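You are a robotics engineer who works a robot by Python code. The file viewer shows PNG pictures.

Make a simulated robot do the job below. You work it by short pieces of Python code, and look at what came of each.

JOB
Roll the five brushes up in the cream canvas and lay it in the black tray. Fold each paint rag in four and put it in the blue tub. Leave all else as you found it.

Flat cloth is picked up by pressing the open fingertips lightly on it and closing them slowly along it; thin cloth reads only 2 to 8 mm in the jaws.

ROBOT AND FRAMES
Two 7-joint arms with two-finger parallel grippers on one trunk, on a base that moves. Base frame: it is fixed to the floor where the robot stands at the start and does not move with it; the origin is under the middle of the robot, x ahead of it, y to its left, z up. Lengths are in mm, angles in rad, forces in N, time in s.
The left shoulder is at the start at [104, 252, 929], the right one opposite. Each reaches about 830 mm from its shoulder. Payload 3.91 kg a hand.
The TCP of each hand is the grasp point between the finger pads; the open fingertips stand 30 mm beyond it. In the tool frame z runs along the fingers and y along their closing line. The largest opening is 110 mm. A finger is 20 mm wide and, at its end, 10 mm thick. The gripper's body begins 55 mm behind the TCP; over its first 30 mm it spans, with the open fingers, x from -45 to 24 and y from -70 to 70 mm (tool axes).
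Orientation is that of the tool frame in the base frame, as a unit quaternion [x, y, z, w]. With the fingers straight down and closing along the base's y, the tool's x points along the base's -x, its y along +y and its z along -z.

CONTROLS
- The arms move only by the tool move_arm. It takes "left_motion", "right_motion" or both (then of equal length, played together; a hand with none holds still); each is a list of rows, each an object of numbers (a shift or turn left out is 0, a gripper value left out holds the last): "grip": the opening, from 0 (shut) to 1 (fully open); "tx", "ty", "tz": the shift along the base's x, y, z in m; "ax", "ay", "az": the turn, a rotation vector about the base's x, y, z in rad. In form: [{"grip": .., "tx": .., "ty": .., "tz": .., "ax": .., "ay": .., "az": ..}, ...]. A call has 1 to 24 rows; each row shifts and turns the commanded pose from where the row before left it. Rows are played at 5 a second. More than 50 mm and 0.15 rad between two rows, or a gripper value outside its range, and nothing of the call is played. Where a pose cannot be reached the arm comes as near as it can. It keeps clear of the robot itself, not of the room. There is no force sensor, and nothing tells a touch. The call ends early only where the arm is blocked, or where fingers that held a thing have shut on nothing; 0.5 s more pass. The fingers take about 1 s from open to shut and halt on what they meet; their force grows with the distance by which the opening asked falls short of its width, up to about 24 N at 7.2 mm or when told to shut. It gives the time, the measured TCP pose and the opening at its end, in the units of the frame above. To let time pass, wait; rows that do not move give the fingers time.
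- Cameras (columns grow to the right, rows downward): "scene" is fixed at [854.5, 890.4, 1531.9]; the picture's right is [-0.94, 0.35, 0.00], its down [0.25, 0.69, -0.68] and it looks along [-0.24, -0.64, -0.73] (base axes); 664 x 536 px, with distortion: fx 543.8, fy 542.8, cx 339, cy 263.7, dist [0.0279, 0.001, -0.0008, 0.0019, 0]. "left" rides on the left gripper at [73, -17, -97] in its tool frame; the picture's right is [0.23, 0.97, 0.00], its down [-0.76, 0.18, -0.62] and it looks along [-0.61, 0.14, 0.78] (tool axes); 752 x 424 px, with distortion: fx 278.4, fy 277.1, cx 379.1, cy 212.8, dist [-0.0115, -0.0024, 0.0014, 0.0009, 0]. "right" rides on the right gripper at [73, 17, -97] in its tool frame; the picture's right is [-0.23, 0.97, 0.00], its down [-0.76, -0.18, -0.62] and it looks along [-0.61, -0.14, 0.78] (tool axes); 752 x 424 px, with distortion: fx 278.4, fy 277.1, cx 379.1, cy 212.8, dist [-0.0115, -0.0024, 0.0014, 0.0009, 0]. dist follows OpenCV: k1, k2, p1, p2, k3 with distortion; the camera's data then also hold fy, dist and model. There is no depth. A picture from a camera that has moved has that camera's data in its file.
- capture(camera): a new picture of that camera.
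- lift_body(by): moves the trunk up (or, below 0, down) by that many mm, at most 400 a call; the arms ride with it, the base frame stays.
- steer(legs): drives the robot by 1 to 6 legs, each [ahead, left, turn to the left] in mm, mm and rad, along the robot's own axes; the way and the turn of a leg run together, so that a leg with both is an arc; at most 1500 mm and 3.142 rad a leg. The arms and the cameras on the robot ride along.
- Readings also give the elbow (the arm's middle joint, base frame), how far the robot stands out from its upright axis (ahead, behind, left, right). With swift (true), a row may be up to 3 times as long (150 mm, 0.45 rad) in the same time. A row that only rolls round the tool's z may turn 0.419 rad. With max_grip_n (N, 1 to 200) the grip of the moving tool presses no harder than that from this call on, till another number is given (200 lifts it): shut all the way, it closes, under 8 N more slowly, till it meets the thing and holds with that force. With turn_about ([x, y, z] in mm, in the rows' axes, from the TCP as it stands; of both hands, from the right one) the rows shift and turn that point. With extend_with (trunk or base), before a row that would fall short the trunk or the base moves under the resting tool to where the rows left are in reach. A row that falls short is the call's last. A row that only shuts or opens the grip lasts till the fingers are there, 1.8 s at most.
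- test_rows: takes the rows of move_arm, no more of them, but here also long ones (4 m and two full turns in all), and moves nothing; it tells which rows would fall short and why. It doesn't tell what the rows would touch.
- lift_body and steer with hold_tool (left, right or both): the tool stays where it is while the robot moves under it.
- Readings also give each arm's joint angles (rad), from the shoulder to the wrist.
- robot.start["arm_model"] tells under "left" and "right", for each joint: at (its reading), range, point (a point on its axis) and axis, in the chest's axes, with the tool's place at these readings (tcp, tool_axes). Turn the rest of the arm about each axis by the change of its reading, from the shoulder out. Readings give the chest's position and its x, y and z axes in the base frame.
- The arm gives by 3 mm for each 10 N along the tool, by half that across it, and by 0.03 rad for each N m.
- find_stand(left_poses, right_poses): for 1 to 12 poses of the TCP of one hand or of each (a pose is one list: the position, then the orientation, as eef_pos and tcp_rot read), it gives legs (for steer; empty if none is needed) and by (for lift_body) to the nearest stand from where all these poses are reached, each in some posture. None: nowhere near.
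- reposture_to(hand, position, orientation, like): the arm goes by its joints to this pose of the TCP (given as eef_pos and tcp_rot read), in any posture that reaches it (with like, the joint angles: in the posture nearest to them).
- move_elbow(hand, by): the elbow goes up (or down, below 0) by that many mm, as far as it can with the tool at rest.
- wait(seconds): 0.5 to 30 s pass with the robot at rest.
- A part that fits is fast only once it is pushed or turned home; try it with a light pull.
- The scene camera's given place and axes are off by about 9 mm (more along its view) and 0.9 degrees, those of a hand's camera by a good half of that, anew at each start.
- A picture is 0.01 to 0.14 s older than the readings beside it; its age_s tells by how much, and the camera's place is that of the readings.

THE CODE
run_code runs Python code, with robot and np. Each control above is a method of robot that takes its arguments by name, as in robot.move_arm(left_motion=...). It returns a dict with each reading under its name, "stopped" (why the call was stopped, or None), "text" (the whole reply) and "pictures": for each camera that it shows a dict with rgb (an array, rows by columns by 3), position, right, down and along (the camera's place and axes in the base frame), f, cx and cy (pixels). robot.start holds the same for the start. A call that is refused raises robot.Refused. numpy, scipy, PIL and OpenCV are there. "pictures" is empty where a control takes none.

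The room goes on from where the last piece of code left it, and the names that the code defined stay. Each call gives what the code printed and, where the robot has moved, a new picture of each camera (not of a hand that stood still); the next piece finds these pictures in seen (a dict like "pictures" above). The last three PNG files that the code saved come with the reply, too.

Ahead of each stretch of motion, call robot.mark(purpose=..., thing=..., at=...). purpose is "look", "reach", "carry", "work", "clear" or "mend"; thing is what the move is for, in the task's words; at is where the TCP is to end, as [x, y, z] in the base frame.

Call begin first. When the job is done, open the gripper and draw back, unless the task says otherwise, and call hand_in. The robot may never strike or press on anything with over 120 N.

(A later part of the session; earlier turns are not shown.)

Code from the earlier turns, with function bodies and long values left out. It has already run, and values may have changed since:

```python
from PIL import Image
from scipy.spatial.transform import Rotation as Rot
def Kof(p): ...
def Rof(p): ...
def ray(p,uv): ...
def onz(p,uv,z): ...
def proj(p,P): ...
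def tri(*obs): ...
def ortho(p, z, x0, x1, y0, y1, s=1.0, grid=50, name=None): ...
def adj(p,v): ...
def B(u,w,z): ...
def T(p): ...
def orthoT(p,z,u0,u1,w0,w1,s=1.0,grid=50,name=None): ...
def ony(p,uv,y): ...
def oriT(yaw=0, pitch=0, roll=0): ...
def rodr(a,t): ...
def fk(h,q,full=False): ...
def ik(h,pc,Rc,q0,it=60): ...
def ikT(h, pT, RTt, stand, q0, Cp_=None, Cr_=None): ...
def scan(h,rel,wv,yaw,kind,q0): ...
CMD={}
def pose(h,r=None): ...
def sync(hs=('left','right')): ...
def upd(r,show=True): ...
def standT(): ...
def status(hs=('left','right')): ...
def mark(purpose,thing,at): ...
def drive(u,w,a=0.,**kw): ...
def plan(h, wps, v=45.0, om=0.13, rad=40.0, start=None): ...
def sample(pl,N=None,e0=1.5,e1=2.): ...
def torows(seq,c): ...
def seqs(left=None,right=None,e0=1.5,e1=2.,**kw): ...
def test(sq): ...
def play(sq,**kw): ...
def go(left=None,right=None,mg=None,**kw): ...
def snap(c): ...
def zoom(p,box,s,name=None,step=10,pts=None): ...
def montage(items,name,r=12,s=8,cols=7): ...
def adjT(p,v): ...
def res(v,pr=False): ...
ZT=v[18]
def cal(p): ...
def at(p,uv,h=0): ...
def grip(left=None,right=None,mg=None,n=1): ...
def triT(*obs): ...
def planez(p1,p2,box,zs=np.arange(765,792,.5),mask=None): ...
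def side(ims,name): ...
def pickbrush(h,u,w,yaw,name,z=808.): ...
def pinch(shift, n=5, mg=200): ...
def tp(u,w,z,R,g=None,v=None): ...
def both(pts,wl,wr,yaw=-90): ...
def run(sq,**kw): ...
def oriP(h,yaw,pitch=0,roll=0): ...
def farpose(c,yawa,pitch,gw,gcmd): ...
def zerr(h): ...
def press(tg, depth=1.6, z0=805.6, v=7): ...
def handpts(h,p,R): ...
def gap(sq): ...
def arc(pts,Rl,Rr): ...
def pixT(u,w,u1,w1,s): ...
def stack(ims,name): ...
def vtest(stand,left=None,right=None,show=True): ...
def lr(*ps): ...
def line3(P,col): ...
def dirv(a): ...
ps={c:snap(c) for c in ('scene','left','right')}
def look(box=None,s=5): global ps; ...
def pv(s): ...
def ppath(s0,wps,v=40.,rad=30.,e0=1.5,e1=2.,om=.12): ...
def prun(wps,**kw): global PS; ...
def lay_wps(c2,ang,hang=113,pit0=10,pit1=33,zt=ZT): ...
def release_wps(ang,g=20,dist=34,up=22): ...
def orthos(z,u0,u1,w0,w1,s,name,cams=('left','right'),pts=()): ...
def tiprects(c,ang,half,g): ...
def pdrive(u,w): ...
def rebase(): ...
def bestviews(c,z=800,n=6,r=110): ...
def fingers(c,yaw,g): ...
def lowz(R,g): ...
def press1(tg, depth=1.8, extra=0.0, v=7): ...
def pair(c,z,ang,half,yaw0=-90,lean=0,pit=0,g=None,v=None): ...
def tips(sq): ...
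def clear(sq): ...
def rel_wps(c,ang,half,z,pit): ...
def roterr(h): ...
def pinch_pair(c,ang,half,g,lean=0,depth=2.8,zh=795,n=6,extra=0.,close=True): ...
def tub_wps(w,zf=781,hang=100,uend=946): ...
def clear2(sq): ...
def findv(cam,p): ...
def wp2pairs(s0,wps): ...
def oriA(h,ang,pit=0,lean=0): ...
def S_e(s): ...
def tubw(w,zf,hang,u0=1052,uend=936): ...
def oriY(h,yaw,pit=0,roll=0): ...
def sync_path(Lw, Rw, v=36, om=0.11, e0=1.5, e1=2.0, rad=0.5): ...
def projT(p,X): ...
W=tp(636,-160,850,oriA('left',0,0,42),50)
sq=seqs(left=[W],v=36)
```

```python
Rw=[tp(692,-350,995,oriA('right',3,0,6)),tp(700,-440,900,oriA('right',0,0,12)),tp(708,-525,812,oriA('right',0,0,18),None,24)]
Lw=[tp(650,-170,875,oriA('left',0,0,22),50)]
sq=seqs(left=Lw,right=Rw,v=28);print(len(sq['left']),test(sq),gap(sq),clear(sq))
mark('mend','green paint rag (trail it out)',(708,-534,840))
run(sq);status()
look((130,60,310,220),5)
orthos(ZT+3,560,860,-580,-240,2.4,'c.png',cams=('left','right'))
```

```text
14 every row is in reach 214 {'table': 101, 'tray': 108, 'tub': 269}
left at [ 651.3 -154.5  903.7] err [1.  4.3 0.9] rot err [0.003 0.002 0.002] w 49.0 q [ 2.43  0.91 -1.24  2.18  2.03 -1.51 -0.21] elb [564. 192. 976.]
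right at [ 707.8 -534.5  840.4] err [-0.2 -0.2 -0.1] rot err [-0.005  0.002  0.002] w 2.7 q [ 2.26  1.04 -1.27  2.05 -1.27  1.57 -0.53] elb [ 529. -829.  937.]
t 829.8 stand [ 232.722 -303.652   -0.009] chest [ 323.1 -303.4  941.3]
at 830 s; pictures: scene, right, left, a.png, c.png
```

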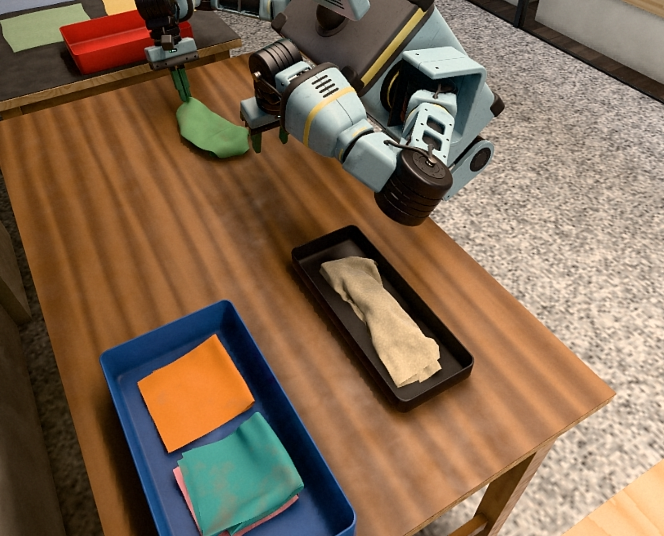

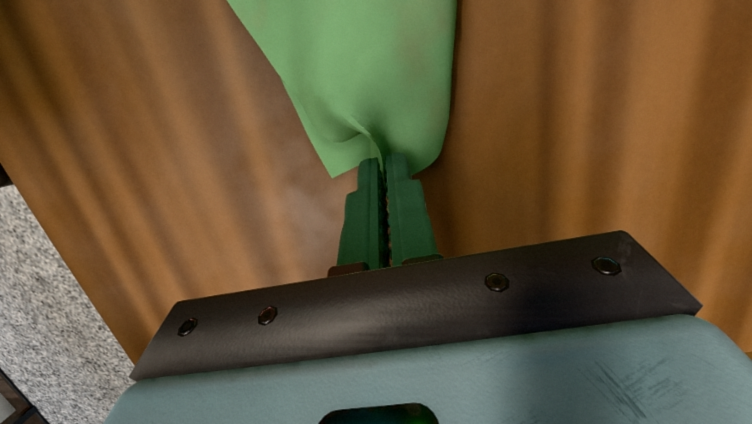

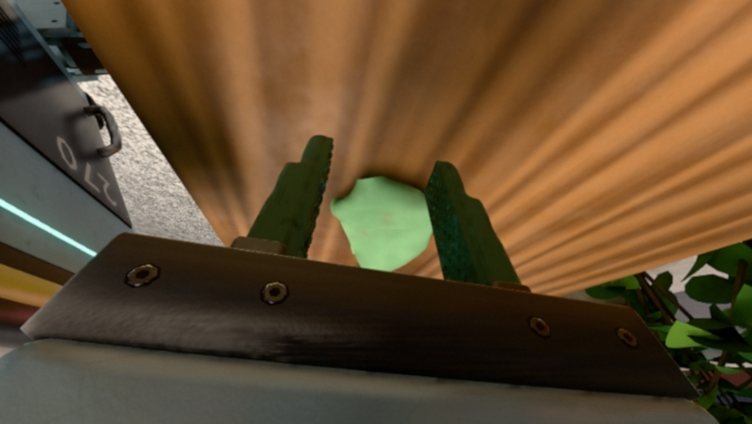

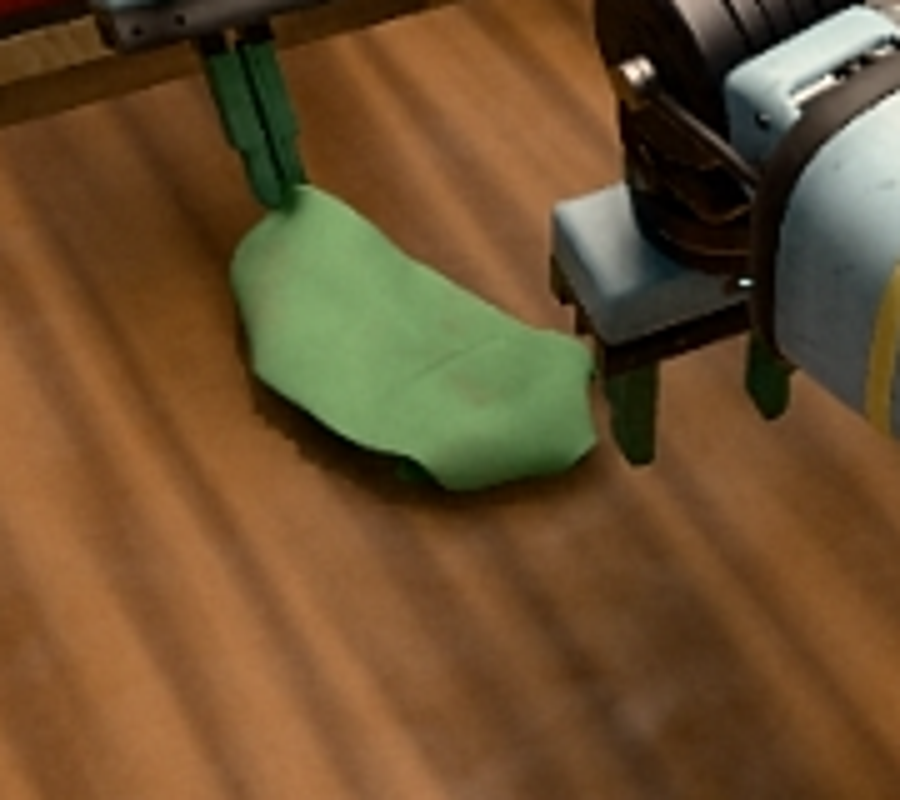

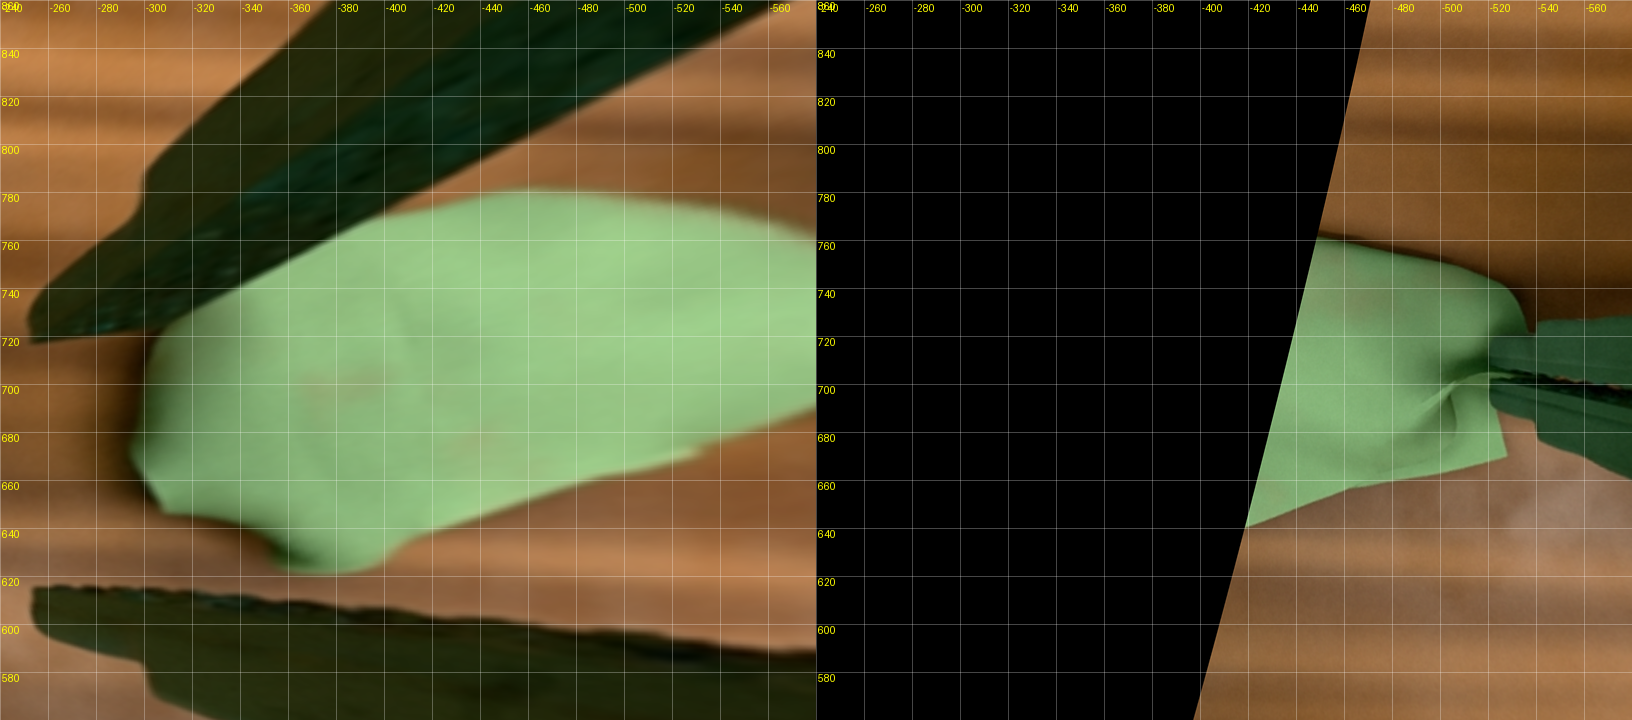

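```python
def enh(p,box,s,lo=60,hi=200):
    x0,y0,x1,y1=box;g=p['rgb'][y0:y1,x0:x1].astype(float);G=g[...,1]
    o=np.clip((G-lo)/(hi-lo),0,1);m=(g[...,1]>g[...,0]*1.02)
    im=np.stack([o*255]*3,-1);im[~m]=g[~m]*.7
    return Image.fromarray(im.astype(np.uint8)).resize((int((x1-x0)*s),int((y1-y0)*s)),Image.BICUBIC)
import cv2
def avg(c,n=6):
    P=[snap(c) for _ in range(n)];q=dict(P[0]);q['rgb']=np.mean([p['rgb'].astype(float) for p in P],0).round().astype(np.uint8);return q
pr=avg('right');pl=avg('left');pc=avg('scene')
enh(pr,(220,0,480,200),4.5,90,195).save('a.png')
side([enh(pl,(320,165,445,280),6,120,235),enh(pc,(165,85,260,170),8,90,200)],'b.png')
```

```text
at 830 s; pictures: a.png, b.png
```

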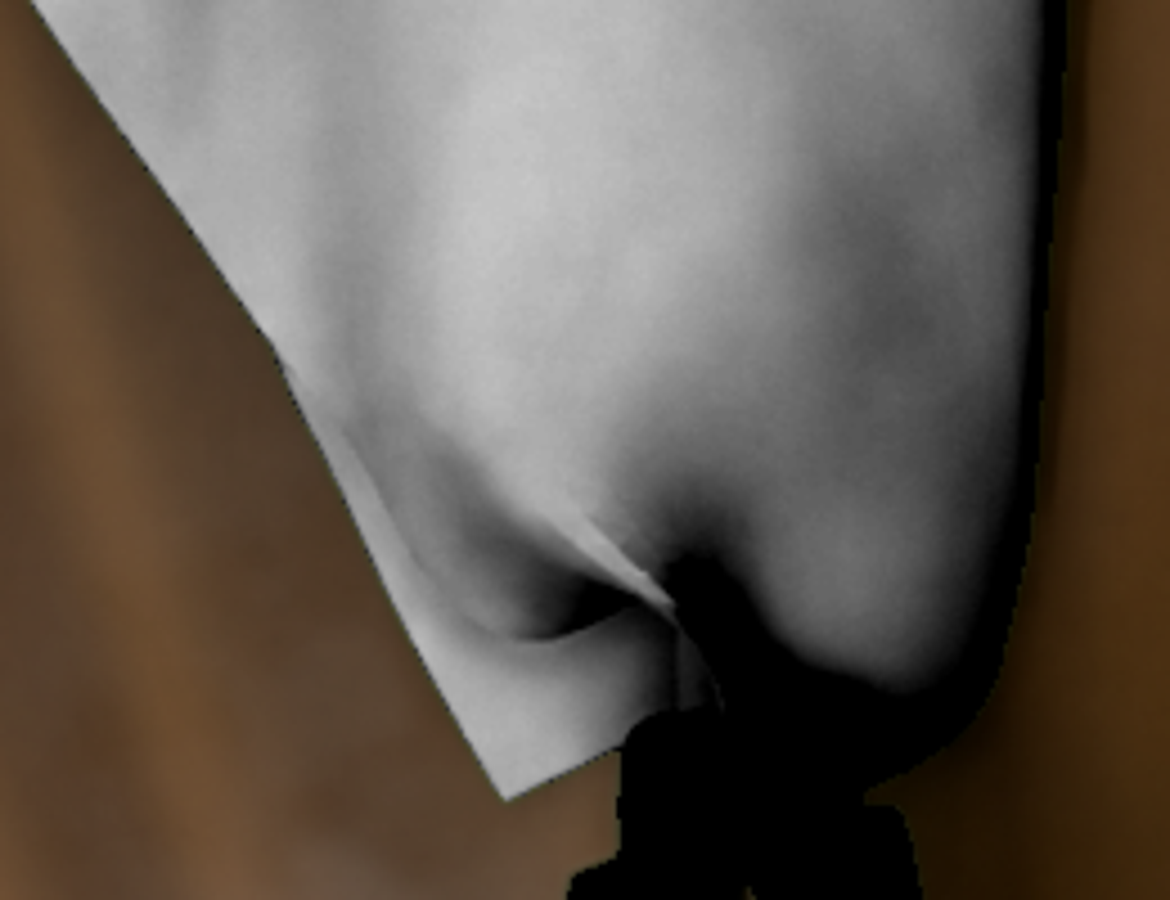

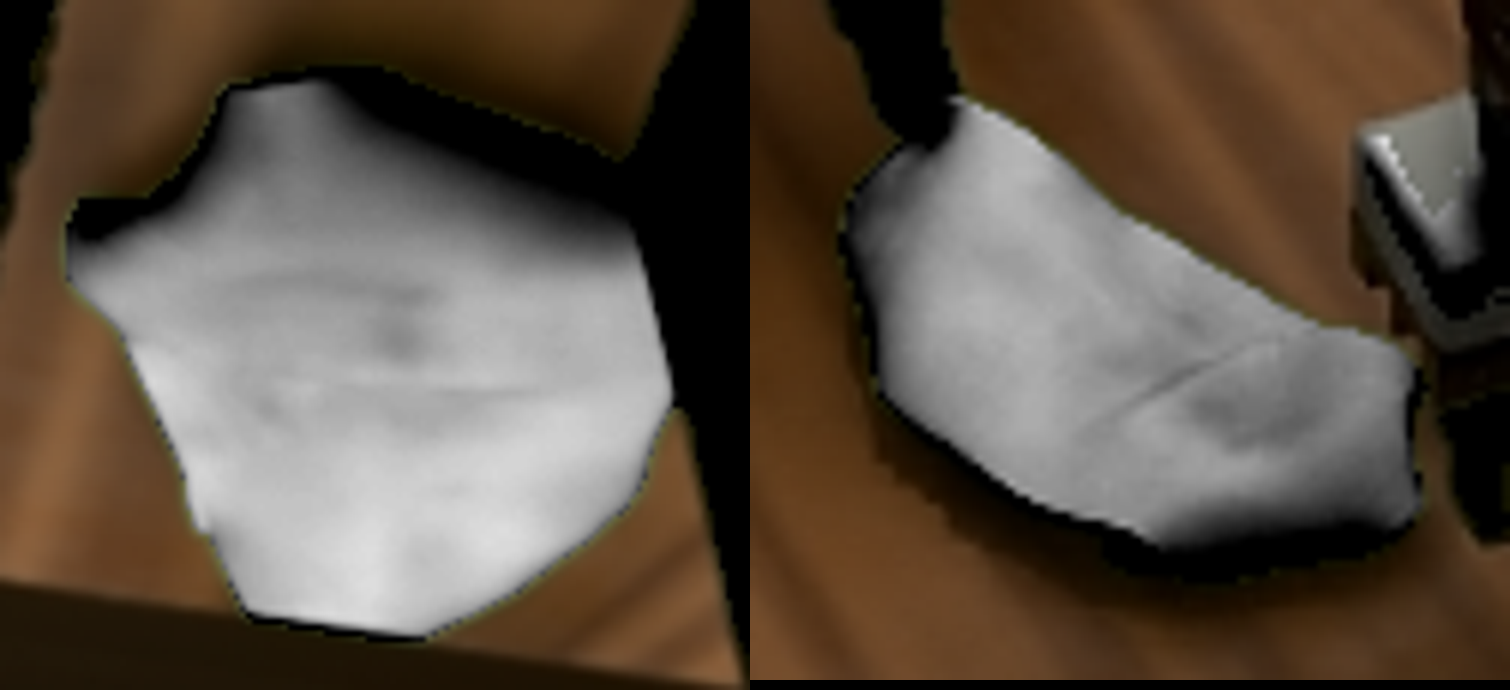

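```python
Rw=[tp(705,-468,900,oriA('right',2,0,12)),tp(698,-380,958,oriA('right',4,0,6)),tp(694,-295,985,oriA('right',4,0,2)),tp(692,-255,1025,oriA('right',4,0,2)),tp(692,-290,1088,oriA('right',4,0,4),None,22)]
Lw=[tp(636,-130,850,oriA('left',0,0,42),50)]
sq=seqs(left=Lw,right=Rw,v=28);print(len(sq['left']),test(sq),gap(sq),clear(sq))
mark('mend','green paint rag (unfold its tucked end)',(692,-292,1118))
run(sq);status()
look((150,0,330,220),4.2)
zoom(ps['left'],(280,100,520,280),4,'b.png',step=0)
```

```text
18 every row is in reach 162 {'table': 104, 'tray': 84, 'tub': 248}
left at [ 637.  -106.3  873.6] err [0.8 3.6 1.3] rot err [0.005 0.002 0.003] w 49.0 q [ 2.17  1.28 -1.16  2.29  2.15 -1.21 -0.56] elb [463. 259. 930.]
right at [ 692.4 -290.8 1116.7] err [ 0.2  1.3 -1.2] rot err [-0.005 -0.     0.001] w 2.7 q [ 2.95  0.05 -1.34  1.1  -0.99  2.01 -0.36] elb [ 591. -546. 1146.]
t 834.4 stand [ 232.722 -303.652   -0.009] chest [ 323.  -303.4  941.7]
at 835 s; pictures: scene, right, left, a.png, b.png
```

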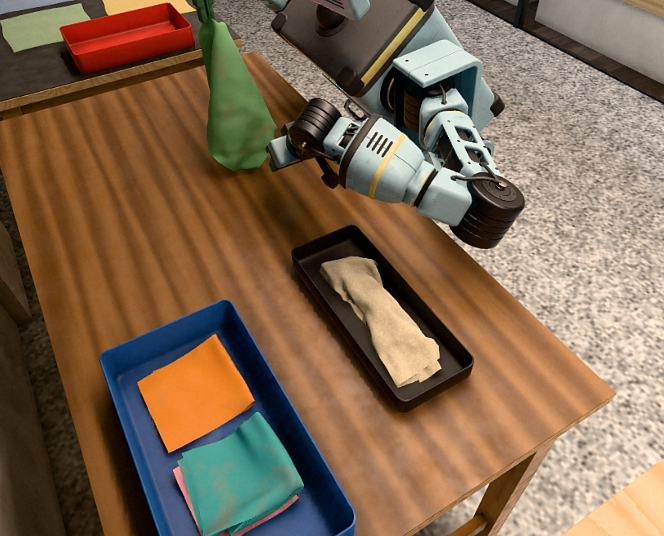

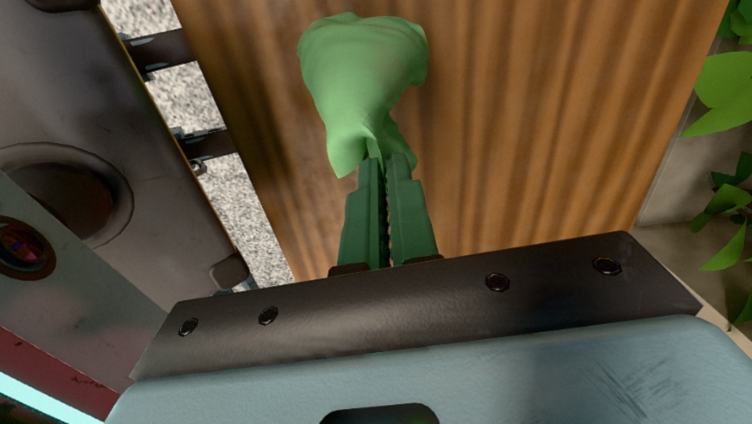

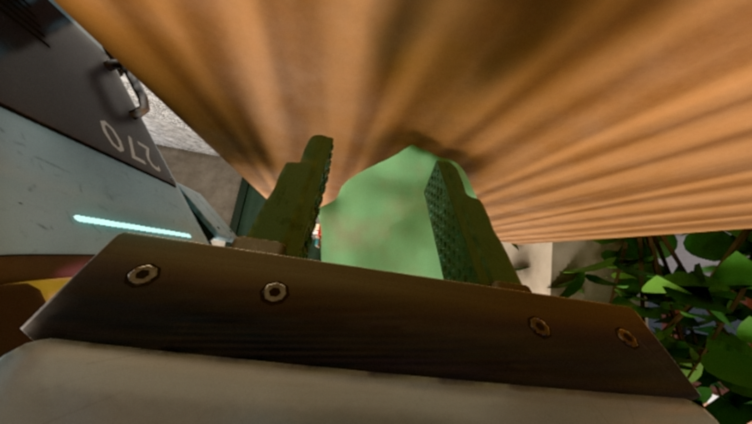

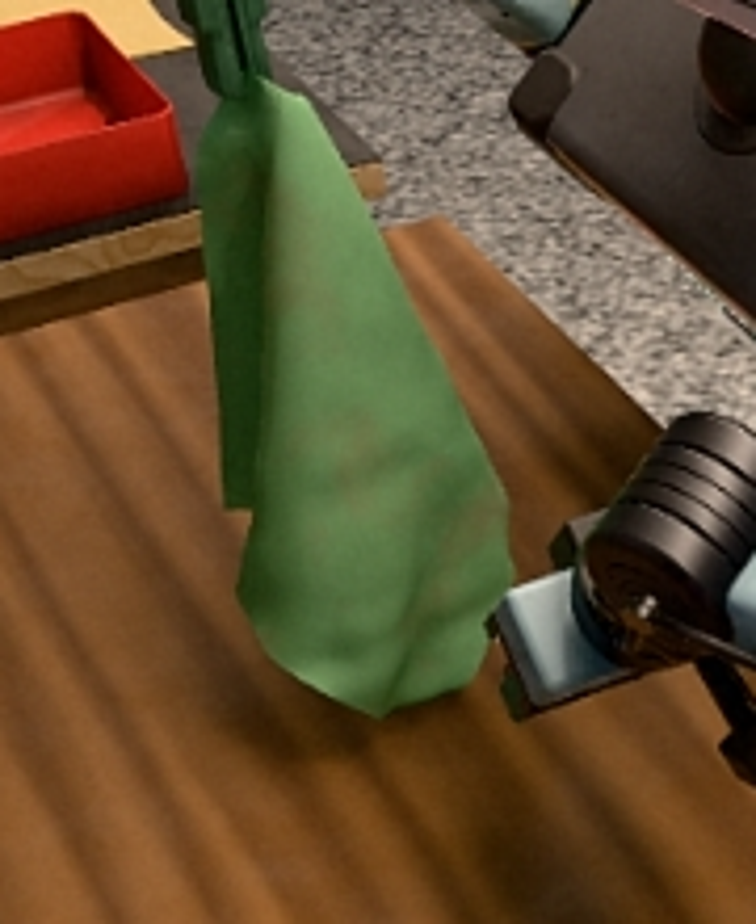

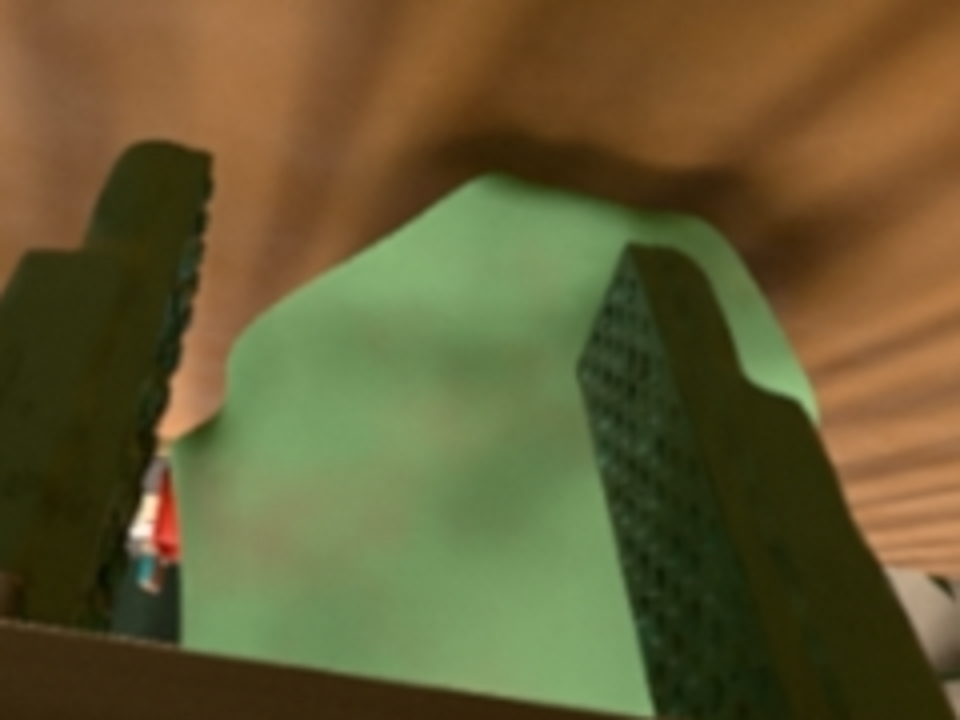

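```python
p0=CMD['right'][0].copy();R0=CMD['right'][1]
offs=[(0,-25,15),(0,-125,15),(0,5,15),(0,-125,15),(0,-10,15),(0,-60,12),(0,-60,12)]
sq={'right':[[p0+np.array(o,float),R0,0.] for o in offs]}
print(test(sq),gap(sq))
```

```text
right hand would fall short: row 1, 2, 3, 4, 5, 6, 7 (row 1: joint 1, 6 at its end (1 is at the shoulder); short by 18.0 mm and 0.0 rad; the last pose is in reach with the trunk moved by 50.0 mm; with extend_with the robot looks for a place from which the rows are in reach) 265
at 838 s; pictures: scene
```

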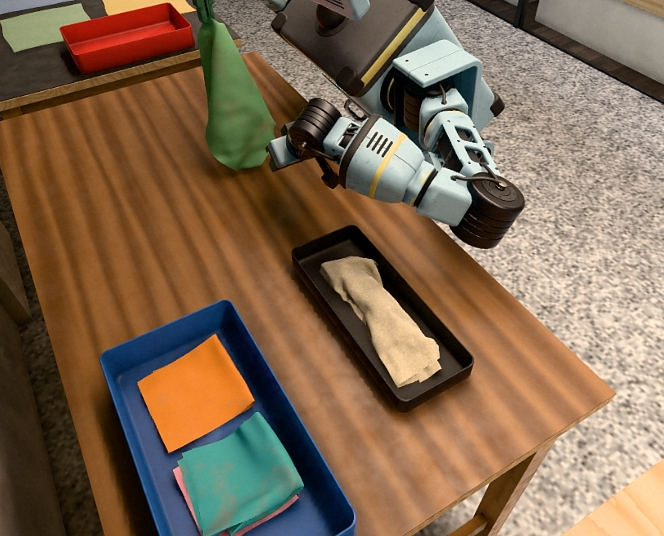

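```python
R1=oriA('right',4,-25,18)
W=tp(745,-345,1128,R1,0)
sqa=seqs(right=[W],v=30);print(len(sqa['right']),test(sqa),gap(sqa))
offs=[(0,-120,0),(0,10,0),(0,-120,0),(0,0,0),(0,-30,0),(0,-30,0)]
sqb={'right':[[W[0]+np.array(o,float),R1,0.] for o in offs]}
print(test({'right':sqa['right']+sqb['right']}))
```

```text
6 every row is in reach 267
every row is in reach
at 839 s; pictures: scene
```

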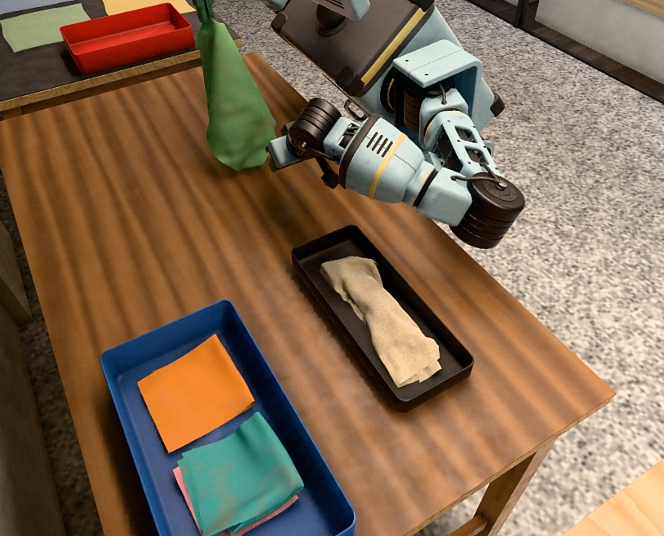

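```python
mark('mend','green paint rag (shake it open)',tuple(sqb['right'][-1][0]))
play({'right':sqa['right']+sqb['right']},swift=True);status(('right',))
r=robot.wait(seconds=1.5);upd(r)
look((110,0,310,220),4.2)
zoom(ps['left'],(280,100,520,280),4,'b.png',step=0)
```

```text
right at [ 734.  -384.9 1153.4] err [ 0.3  0.2 -0.5] rot err [ 0.002  0.004 -0.001] w 2.7 q [ 2.84  0.41 -1.1   1.45 -1.31  1.81 -0.48] elb [ 595. -666. 1111.]
t 841.6 stand [ 232.703 -303.751   -0.009] chest [ 323.3 -303.9  940.6]
at 844 s; pictures: scene, right, a.png, b.png
```

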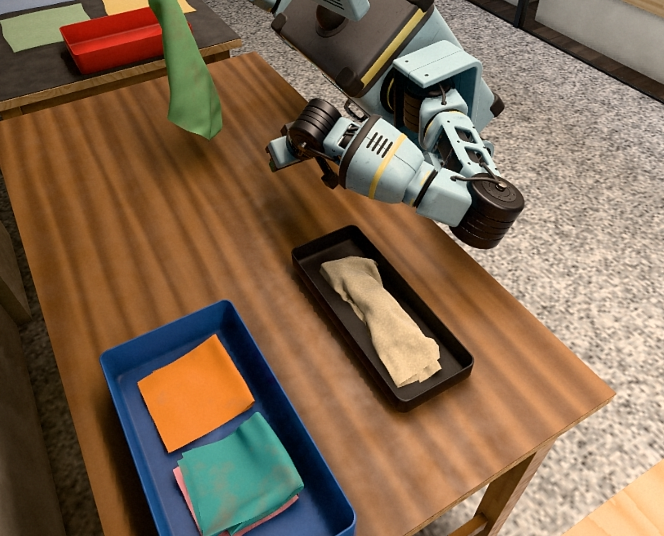

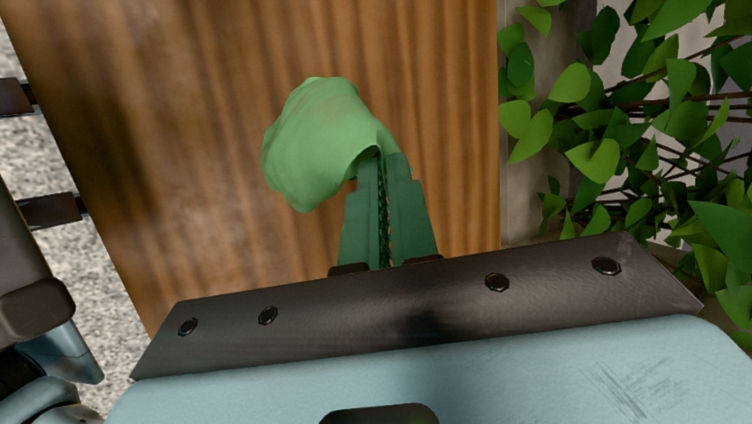

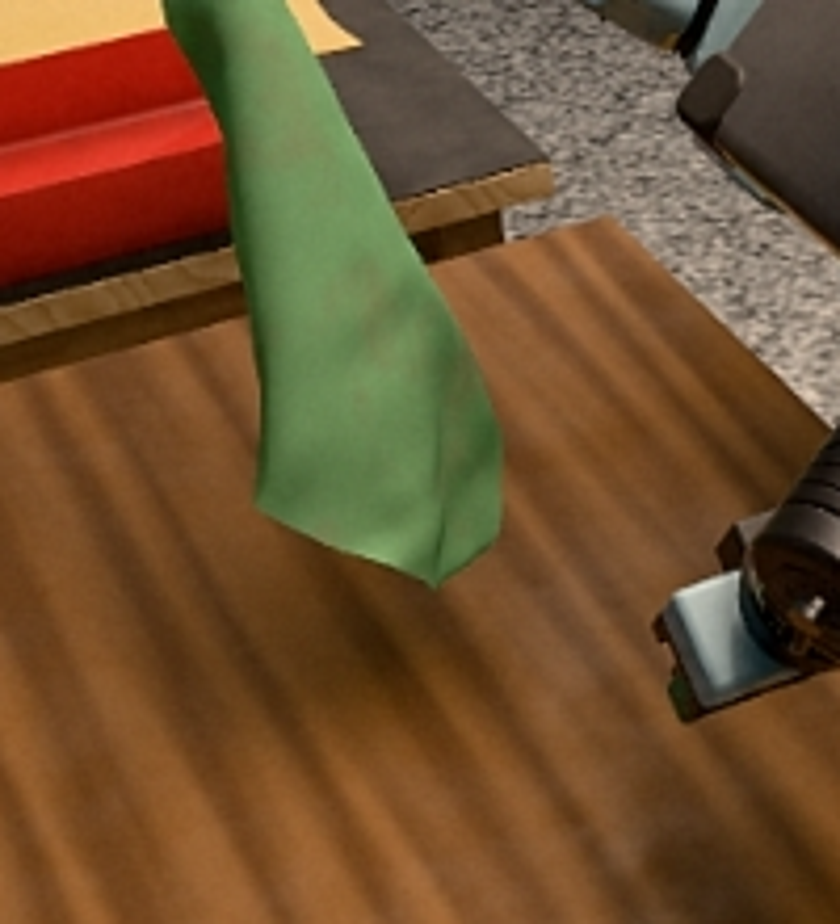

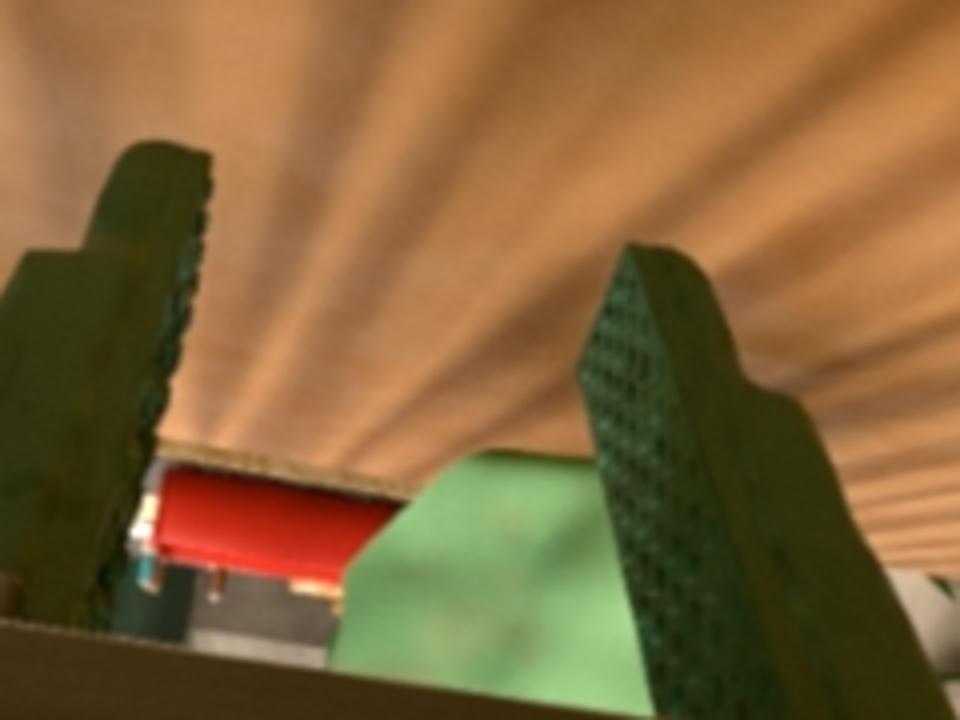

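```python
p0=CMD['right'][0].copy();R0=CMD['right'][1].copy()
angs=np.radians(150)*(1-np.cos(np.linspace(0,np.pi,12)[1:]))/2
sq={'right':[[p0,R0@Rot.from_rotvec([0,0,a]).as_matrix(),0.] for a in angs]}
print(np.diff(np.r_[0,angs]).max(),test(sq),gap(sq))
mark('look','green paint rag (its hidden side)',tuple(p0))
run(sq);status(('right',))
r=robot.wait(seconds=1.0);upd(r)
pc=avg('scene');look()
side([zoom(pc,(130,0,260,160),5.5,None,step=0),enh(pc,(130,0,260,160),5.5,40,180)],'a.png')
zoom(ps['left'],(280,100,520,280),4,'b.png',step=0)
```

```text
0.37257937534681007 every row is in reach 345
right at [ 733.7 -384.2 1153.3] err [ 0.   0.9 -0.6] rot err [ 0.003  0.003 -0.002] w 2.7 q [ 2.9   0.44 -1.21  1.46 -1.24  1.74  2.12] elb [ 580. -675. 1124.]
t 849.8 stand [ 232.722 -303.652   -0.009] chest [ 323.1 -303.6  941.1]
at 852 s; pictures: scene, right, a.png, b.png
```

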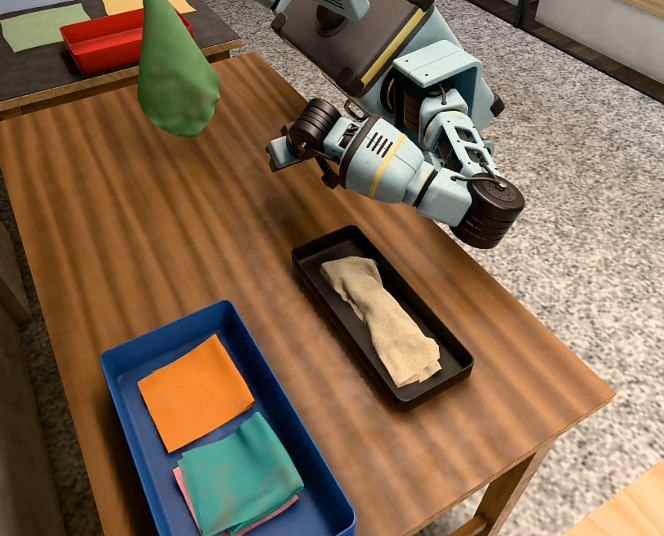

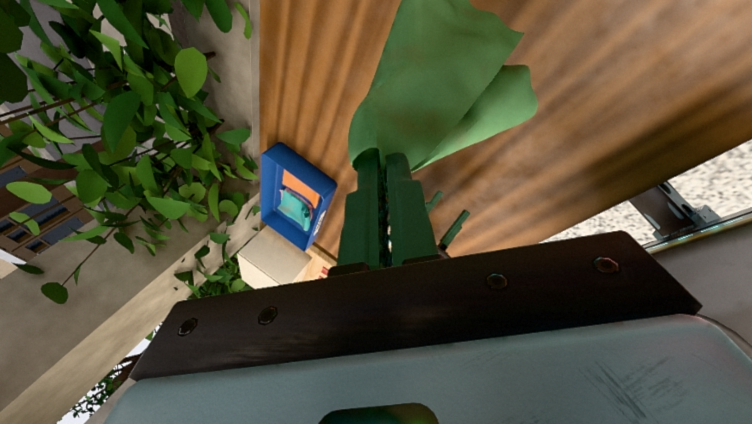

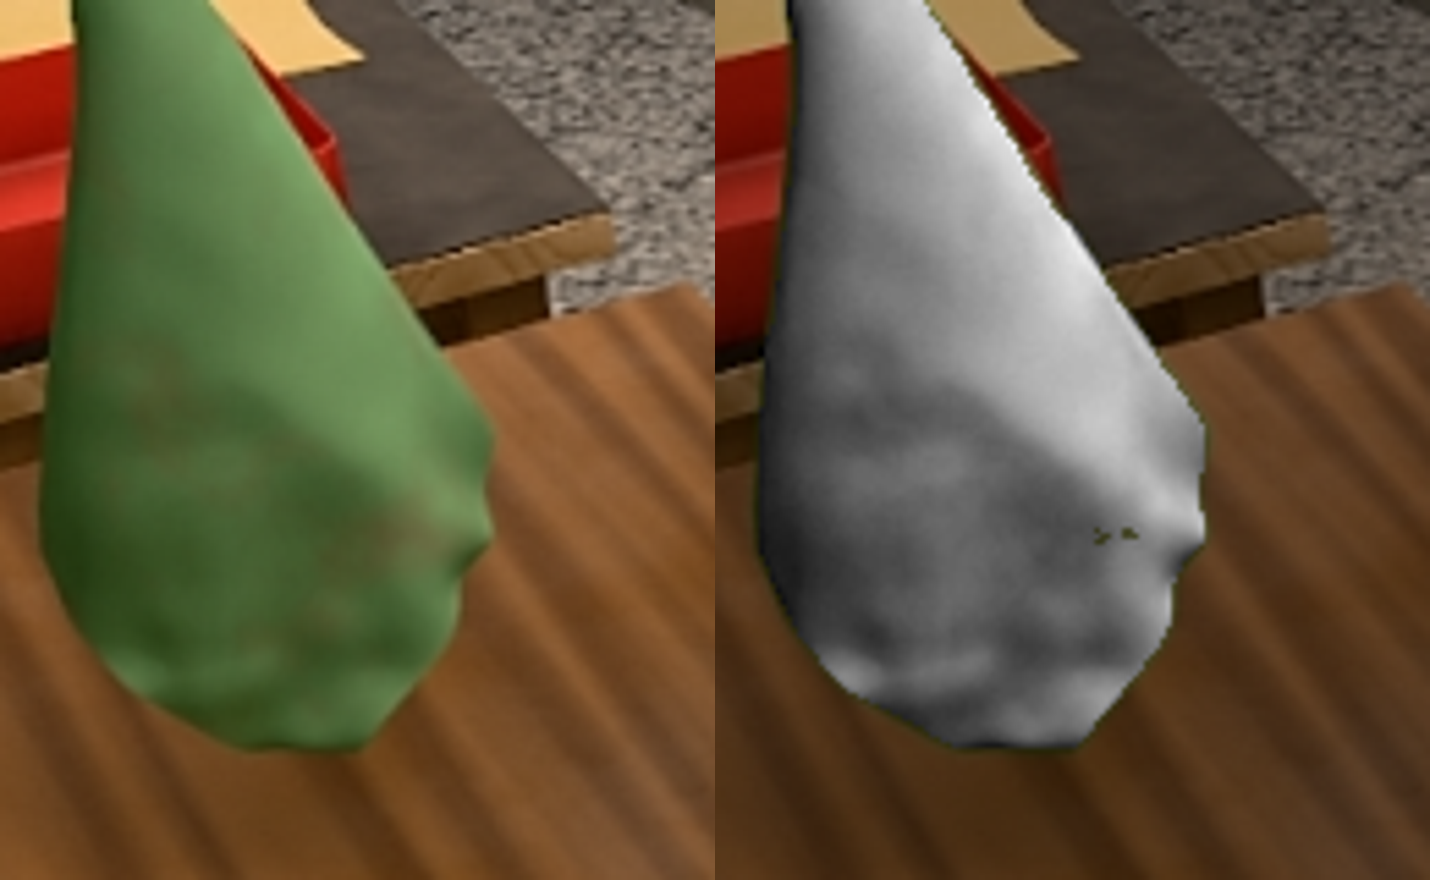

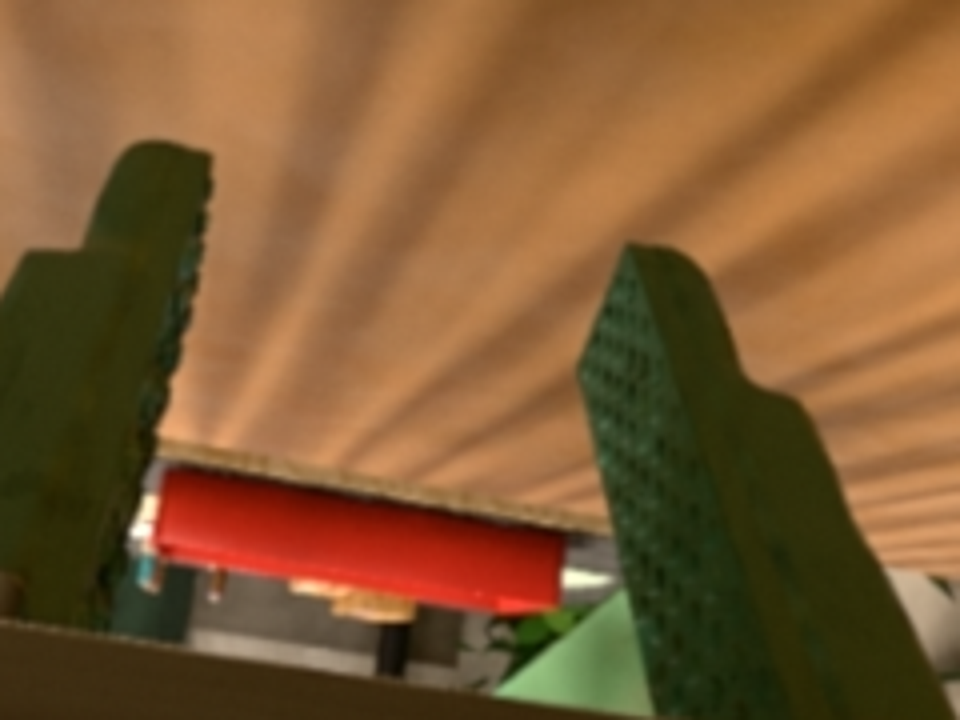

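```python
pr=avg('right')
stack([zoom(pr,(330,0,570,190),4,None,step=0),enh(pr,(330,0,570,190),4,50,150)],'a.png')
for uv in ((523,33),(528,66),(537,110),(470,2)):
    print(uv,[tuple(at(pr,uv,z-ZT).tolist()) for z in (850,900,950)])
for uv in ((220,77),(219,97),(197,136),(175,136),(138,95)):
    print(uv,[tuple(at(pc,uv,z-ZT).tolist()) for z in (820,870,920)])
```

```text
(523, 33) [(724.8, -389.2, 850.0), (726.0, -401.4, 900.0), (727.1, -413.5, 950.0)]
(528, 66) [(697.3, -366.7, 850.0), (702.1, -381.8, 900.0), (706.9, -396.9, 950.0)]
(537, 110) [(653.2, -334.0, 850.0), (663.8, -353.4, 900.0), (674.4, -372.8, 950.0)]
(470, 2) [(792.3, -385.0, 850.0), (784.6, -397.7, 900.0), (776.9, -410.4, 950.0)]
(220, 77) [(599.5, -572.5, 820.0), (627.8, -481.7, 870.0), (656.1, -390.9, 920.0)]
(219, 97) [(639.3, -483.0, 820.0), (664.9, -398.5, 870.0), (690.4, -314.0, 920.0)]
(197, 136) [(746.0, -353.8, 820.0), (764.0, -278.4, 870.0), (782.0, -203.1, 920.0)]
(175, 136) [(788.5, -379.8, 820.0), (803.5, -302.7, 870.0), (818.5, -225.5, 920.0)]
(138, 95) [(806.9, -596.8, 820.0), (820.6, -504.3, 870.0), (834.3, -411.8, 920.0)]
at 852 s; pictures: a.png
```

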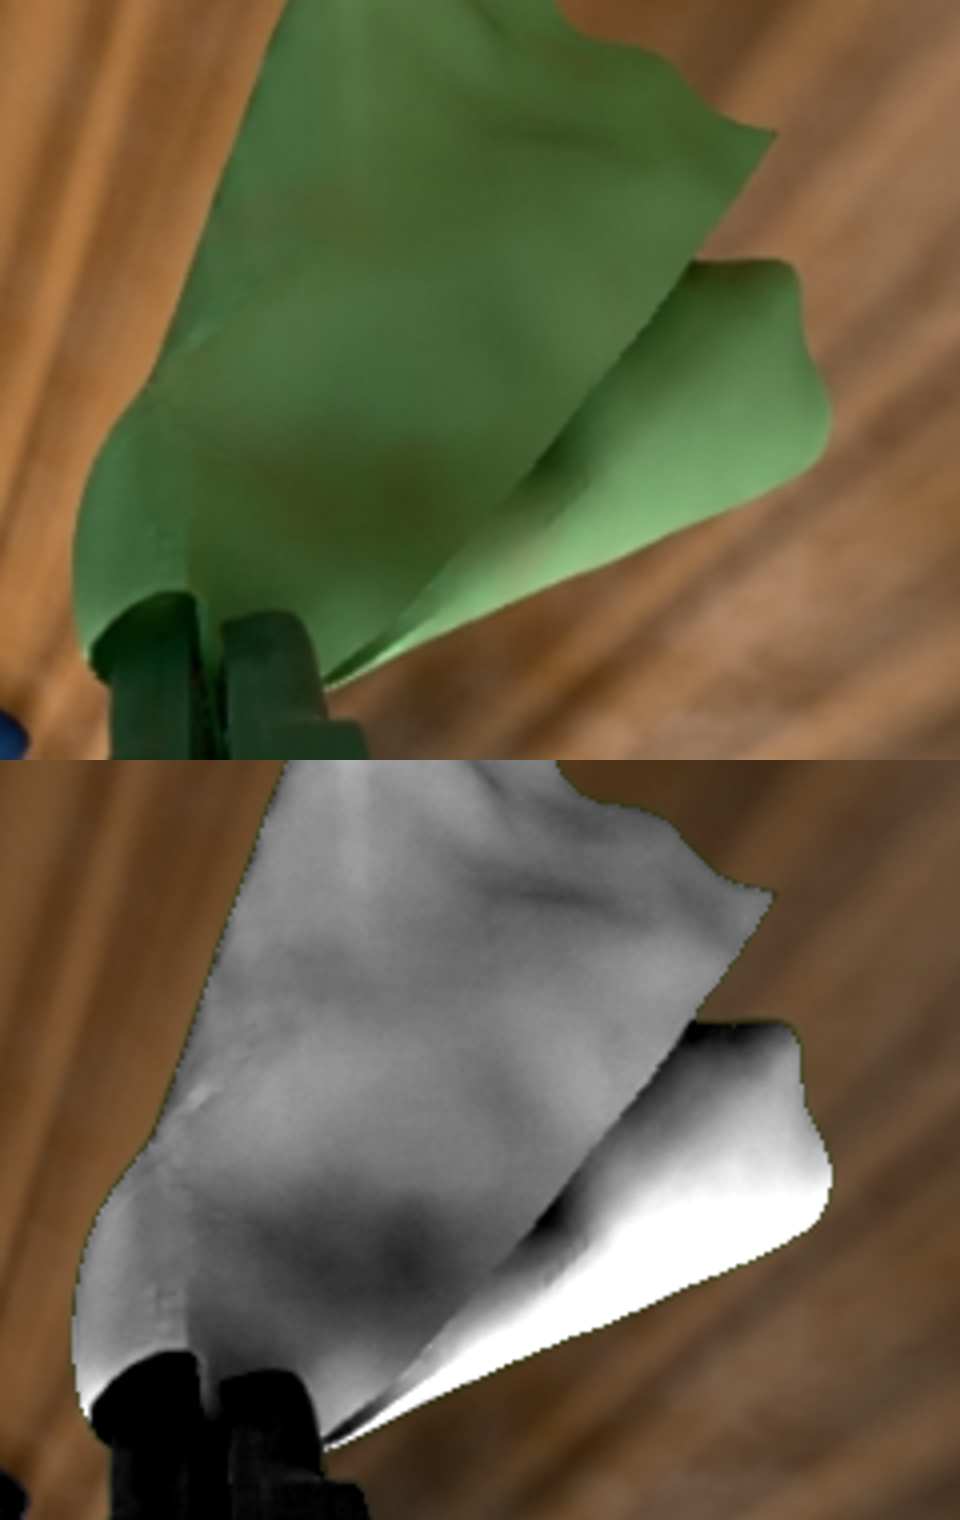

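```python
R2=CMD['right'][1]@Rot.from_rotvec([0,0,np.radians(15)]).as_matrix()
Wr=tp(858,-275,1112,R2,0)
def adir(R): return R[:,2]
RLg=oriA('left',80,0,62);C3e=np.array([838.,-305.,894.])
pre=C3e-125*adir(RLg)
Lw=[tp(655,-175,885,oriA('left',30,0,48),46),tp(*pre,RLg,46)]
sq=seqs(left=Lw,right=[Wr],v=30);print(pre,len(sq['left']),test(sq),gap(sq),clear(sq))
sq2={'left':sq['left']+[list(tp(*(C3e+15*adir(RLg)),RLg,46))],'right':sq['right']+[sq['right'][-1]]}
print(test(sq2),gap(sq2),clear(sq2))
```

```text
[ 729.522 -284.654  952.681] 13 left hand would fall short: row 6, 7, 8 (row 6: joint 4 at its end (1 is at the shoulder); short by 8.0 mm and 0.052 rad; another posture of the arm reaches the last pose; with extend_with the robot looks for a place from which the rows are in reach) 147 {'table': 106, 'tray': 88, 'tub': 251}
left hand would fall short: row 6, 7, 8, 9, 10 (row 6: joint 4 at its end (1 is at the shoulder); short by 8.0 mm and 0.052 rad; another posture of the arm reaches the last pose; with extend_with the robot looks for a place from which the rows are in reach) 142 {'table': 89, 'tray': 88, 'tub': 251}
at 852 s; pictures: scene
```

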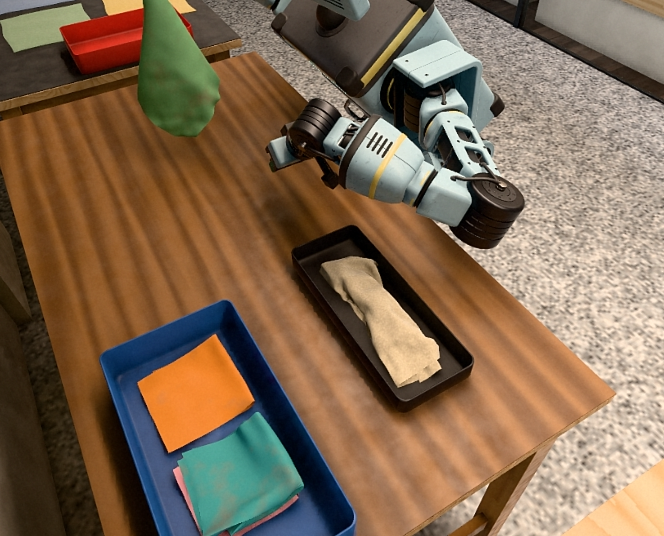

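```python
R2=Rot.from_rotvec([0,np.radians(-8),0]).as_matrix()@CMD['right'][1]@Rot.from_rotvec([0,0,np.radians(15)]).as_matrix()
Wr=tp(895,-300,1108,R2,0)
RLg=oriA('left',78,0,60);C3e=np.array([875.,-330.,890.])
pre=C3e-120*adir(RLg)
Lw=[tp(720,-200,890,oriA('left',30,0,46),46),tp(*pre,RLg,46)]
sq=seqs(left=Lw,right=[Wr],v=30);print(pre,len(sq['left']),test(sq),gap(sq),clear(sq))
sq2={'left':sq['left']+[list(tp(*(C3e+15*adir(RLg)),RLg,46))],'right':sq['right']+[sq['right'][-1]]}
print(test(sq2),gap(sq2),clear(sq2))
```

```text
[ 773.592 -307.267  949.997] 13 every row is in reach 123 {'table': 107, 'tray': 90, 'tub': 250}
every row is in reach 118 {'table': 90, 'tray': 90, 'tub': 250}
at 852 s; pictures: scene
```

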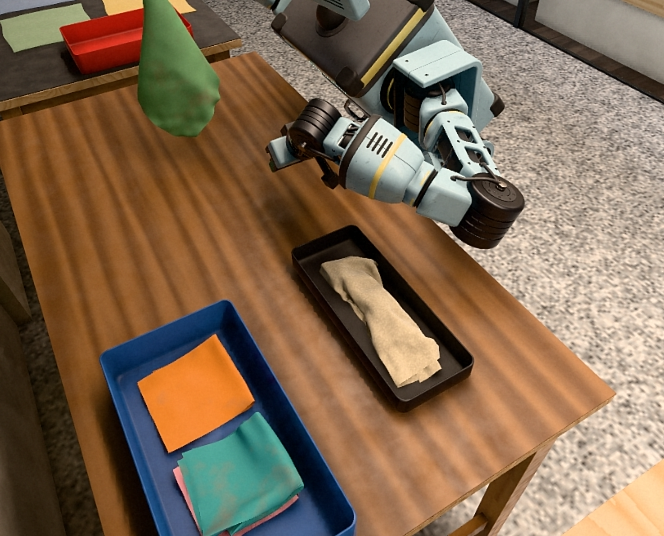

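```python
sR=seqs(right=[Wr],v=24,e0=2.5,e1=3.5)['right'];sL=seqs(left=Lw,v=24,om=.105)['left']
print(len(sR),len(sL))
n=max(len(sR),len(sL));sq={'left':sL+[sL[-1]]*(n-len(sL)),'right':sR+[sR[-1]]*(n-len(sR))}
mark('mend','green paint rag (take the neighbouring corner)',tuple(sL[-1][0]))
run(sq);status()
pc=avg('scene');pl=avg('left');pr=avg('right')
zoom(pc,(60,0,260,200),4.5,'a.png',step=0)
zoom(pl,(260,40,520,280),4,'b.png',step=20)
```

```text
10 16
left at [ 749.2 -297.5  966.1] err [1.  4.1 1.1] rot err [0.001 0.007 0.004] w 46.1 q [ 2.58  0.37 -1.4   2.17  0.93 -1.65  1.55] elb [ 644.   41. 1032.]
right at [ 880.4 -308.9 1131.6] err [ 0.2  1.2 -0.5] rot err [0.    0.004 0.   ] w 2.7 q [ 2.8   0.1  -1.26  0.9  -1.53  1.56  2.04] elb [ 619. -561. 1106.]
t 855.6 stand [ 232.722 -303.652   -0.009] chest [ 323.3 -303.6  940. ]
at 856 s; pictures: scene, right, left, a.png, b.png
```

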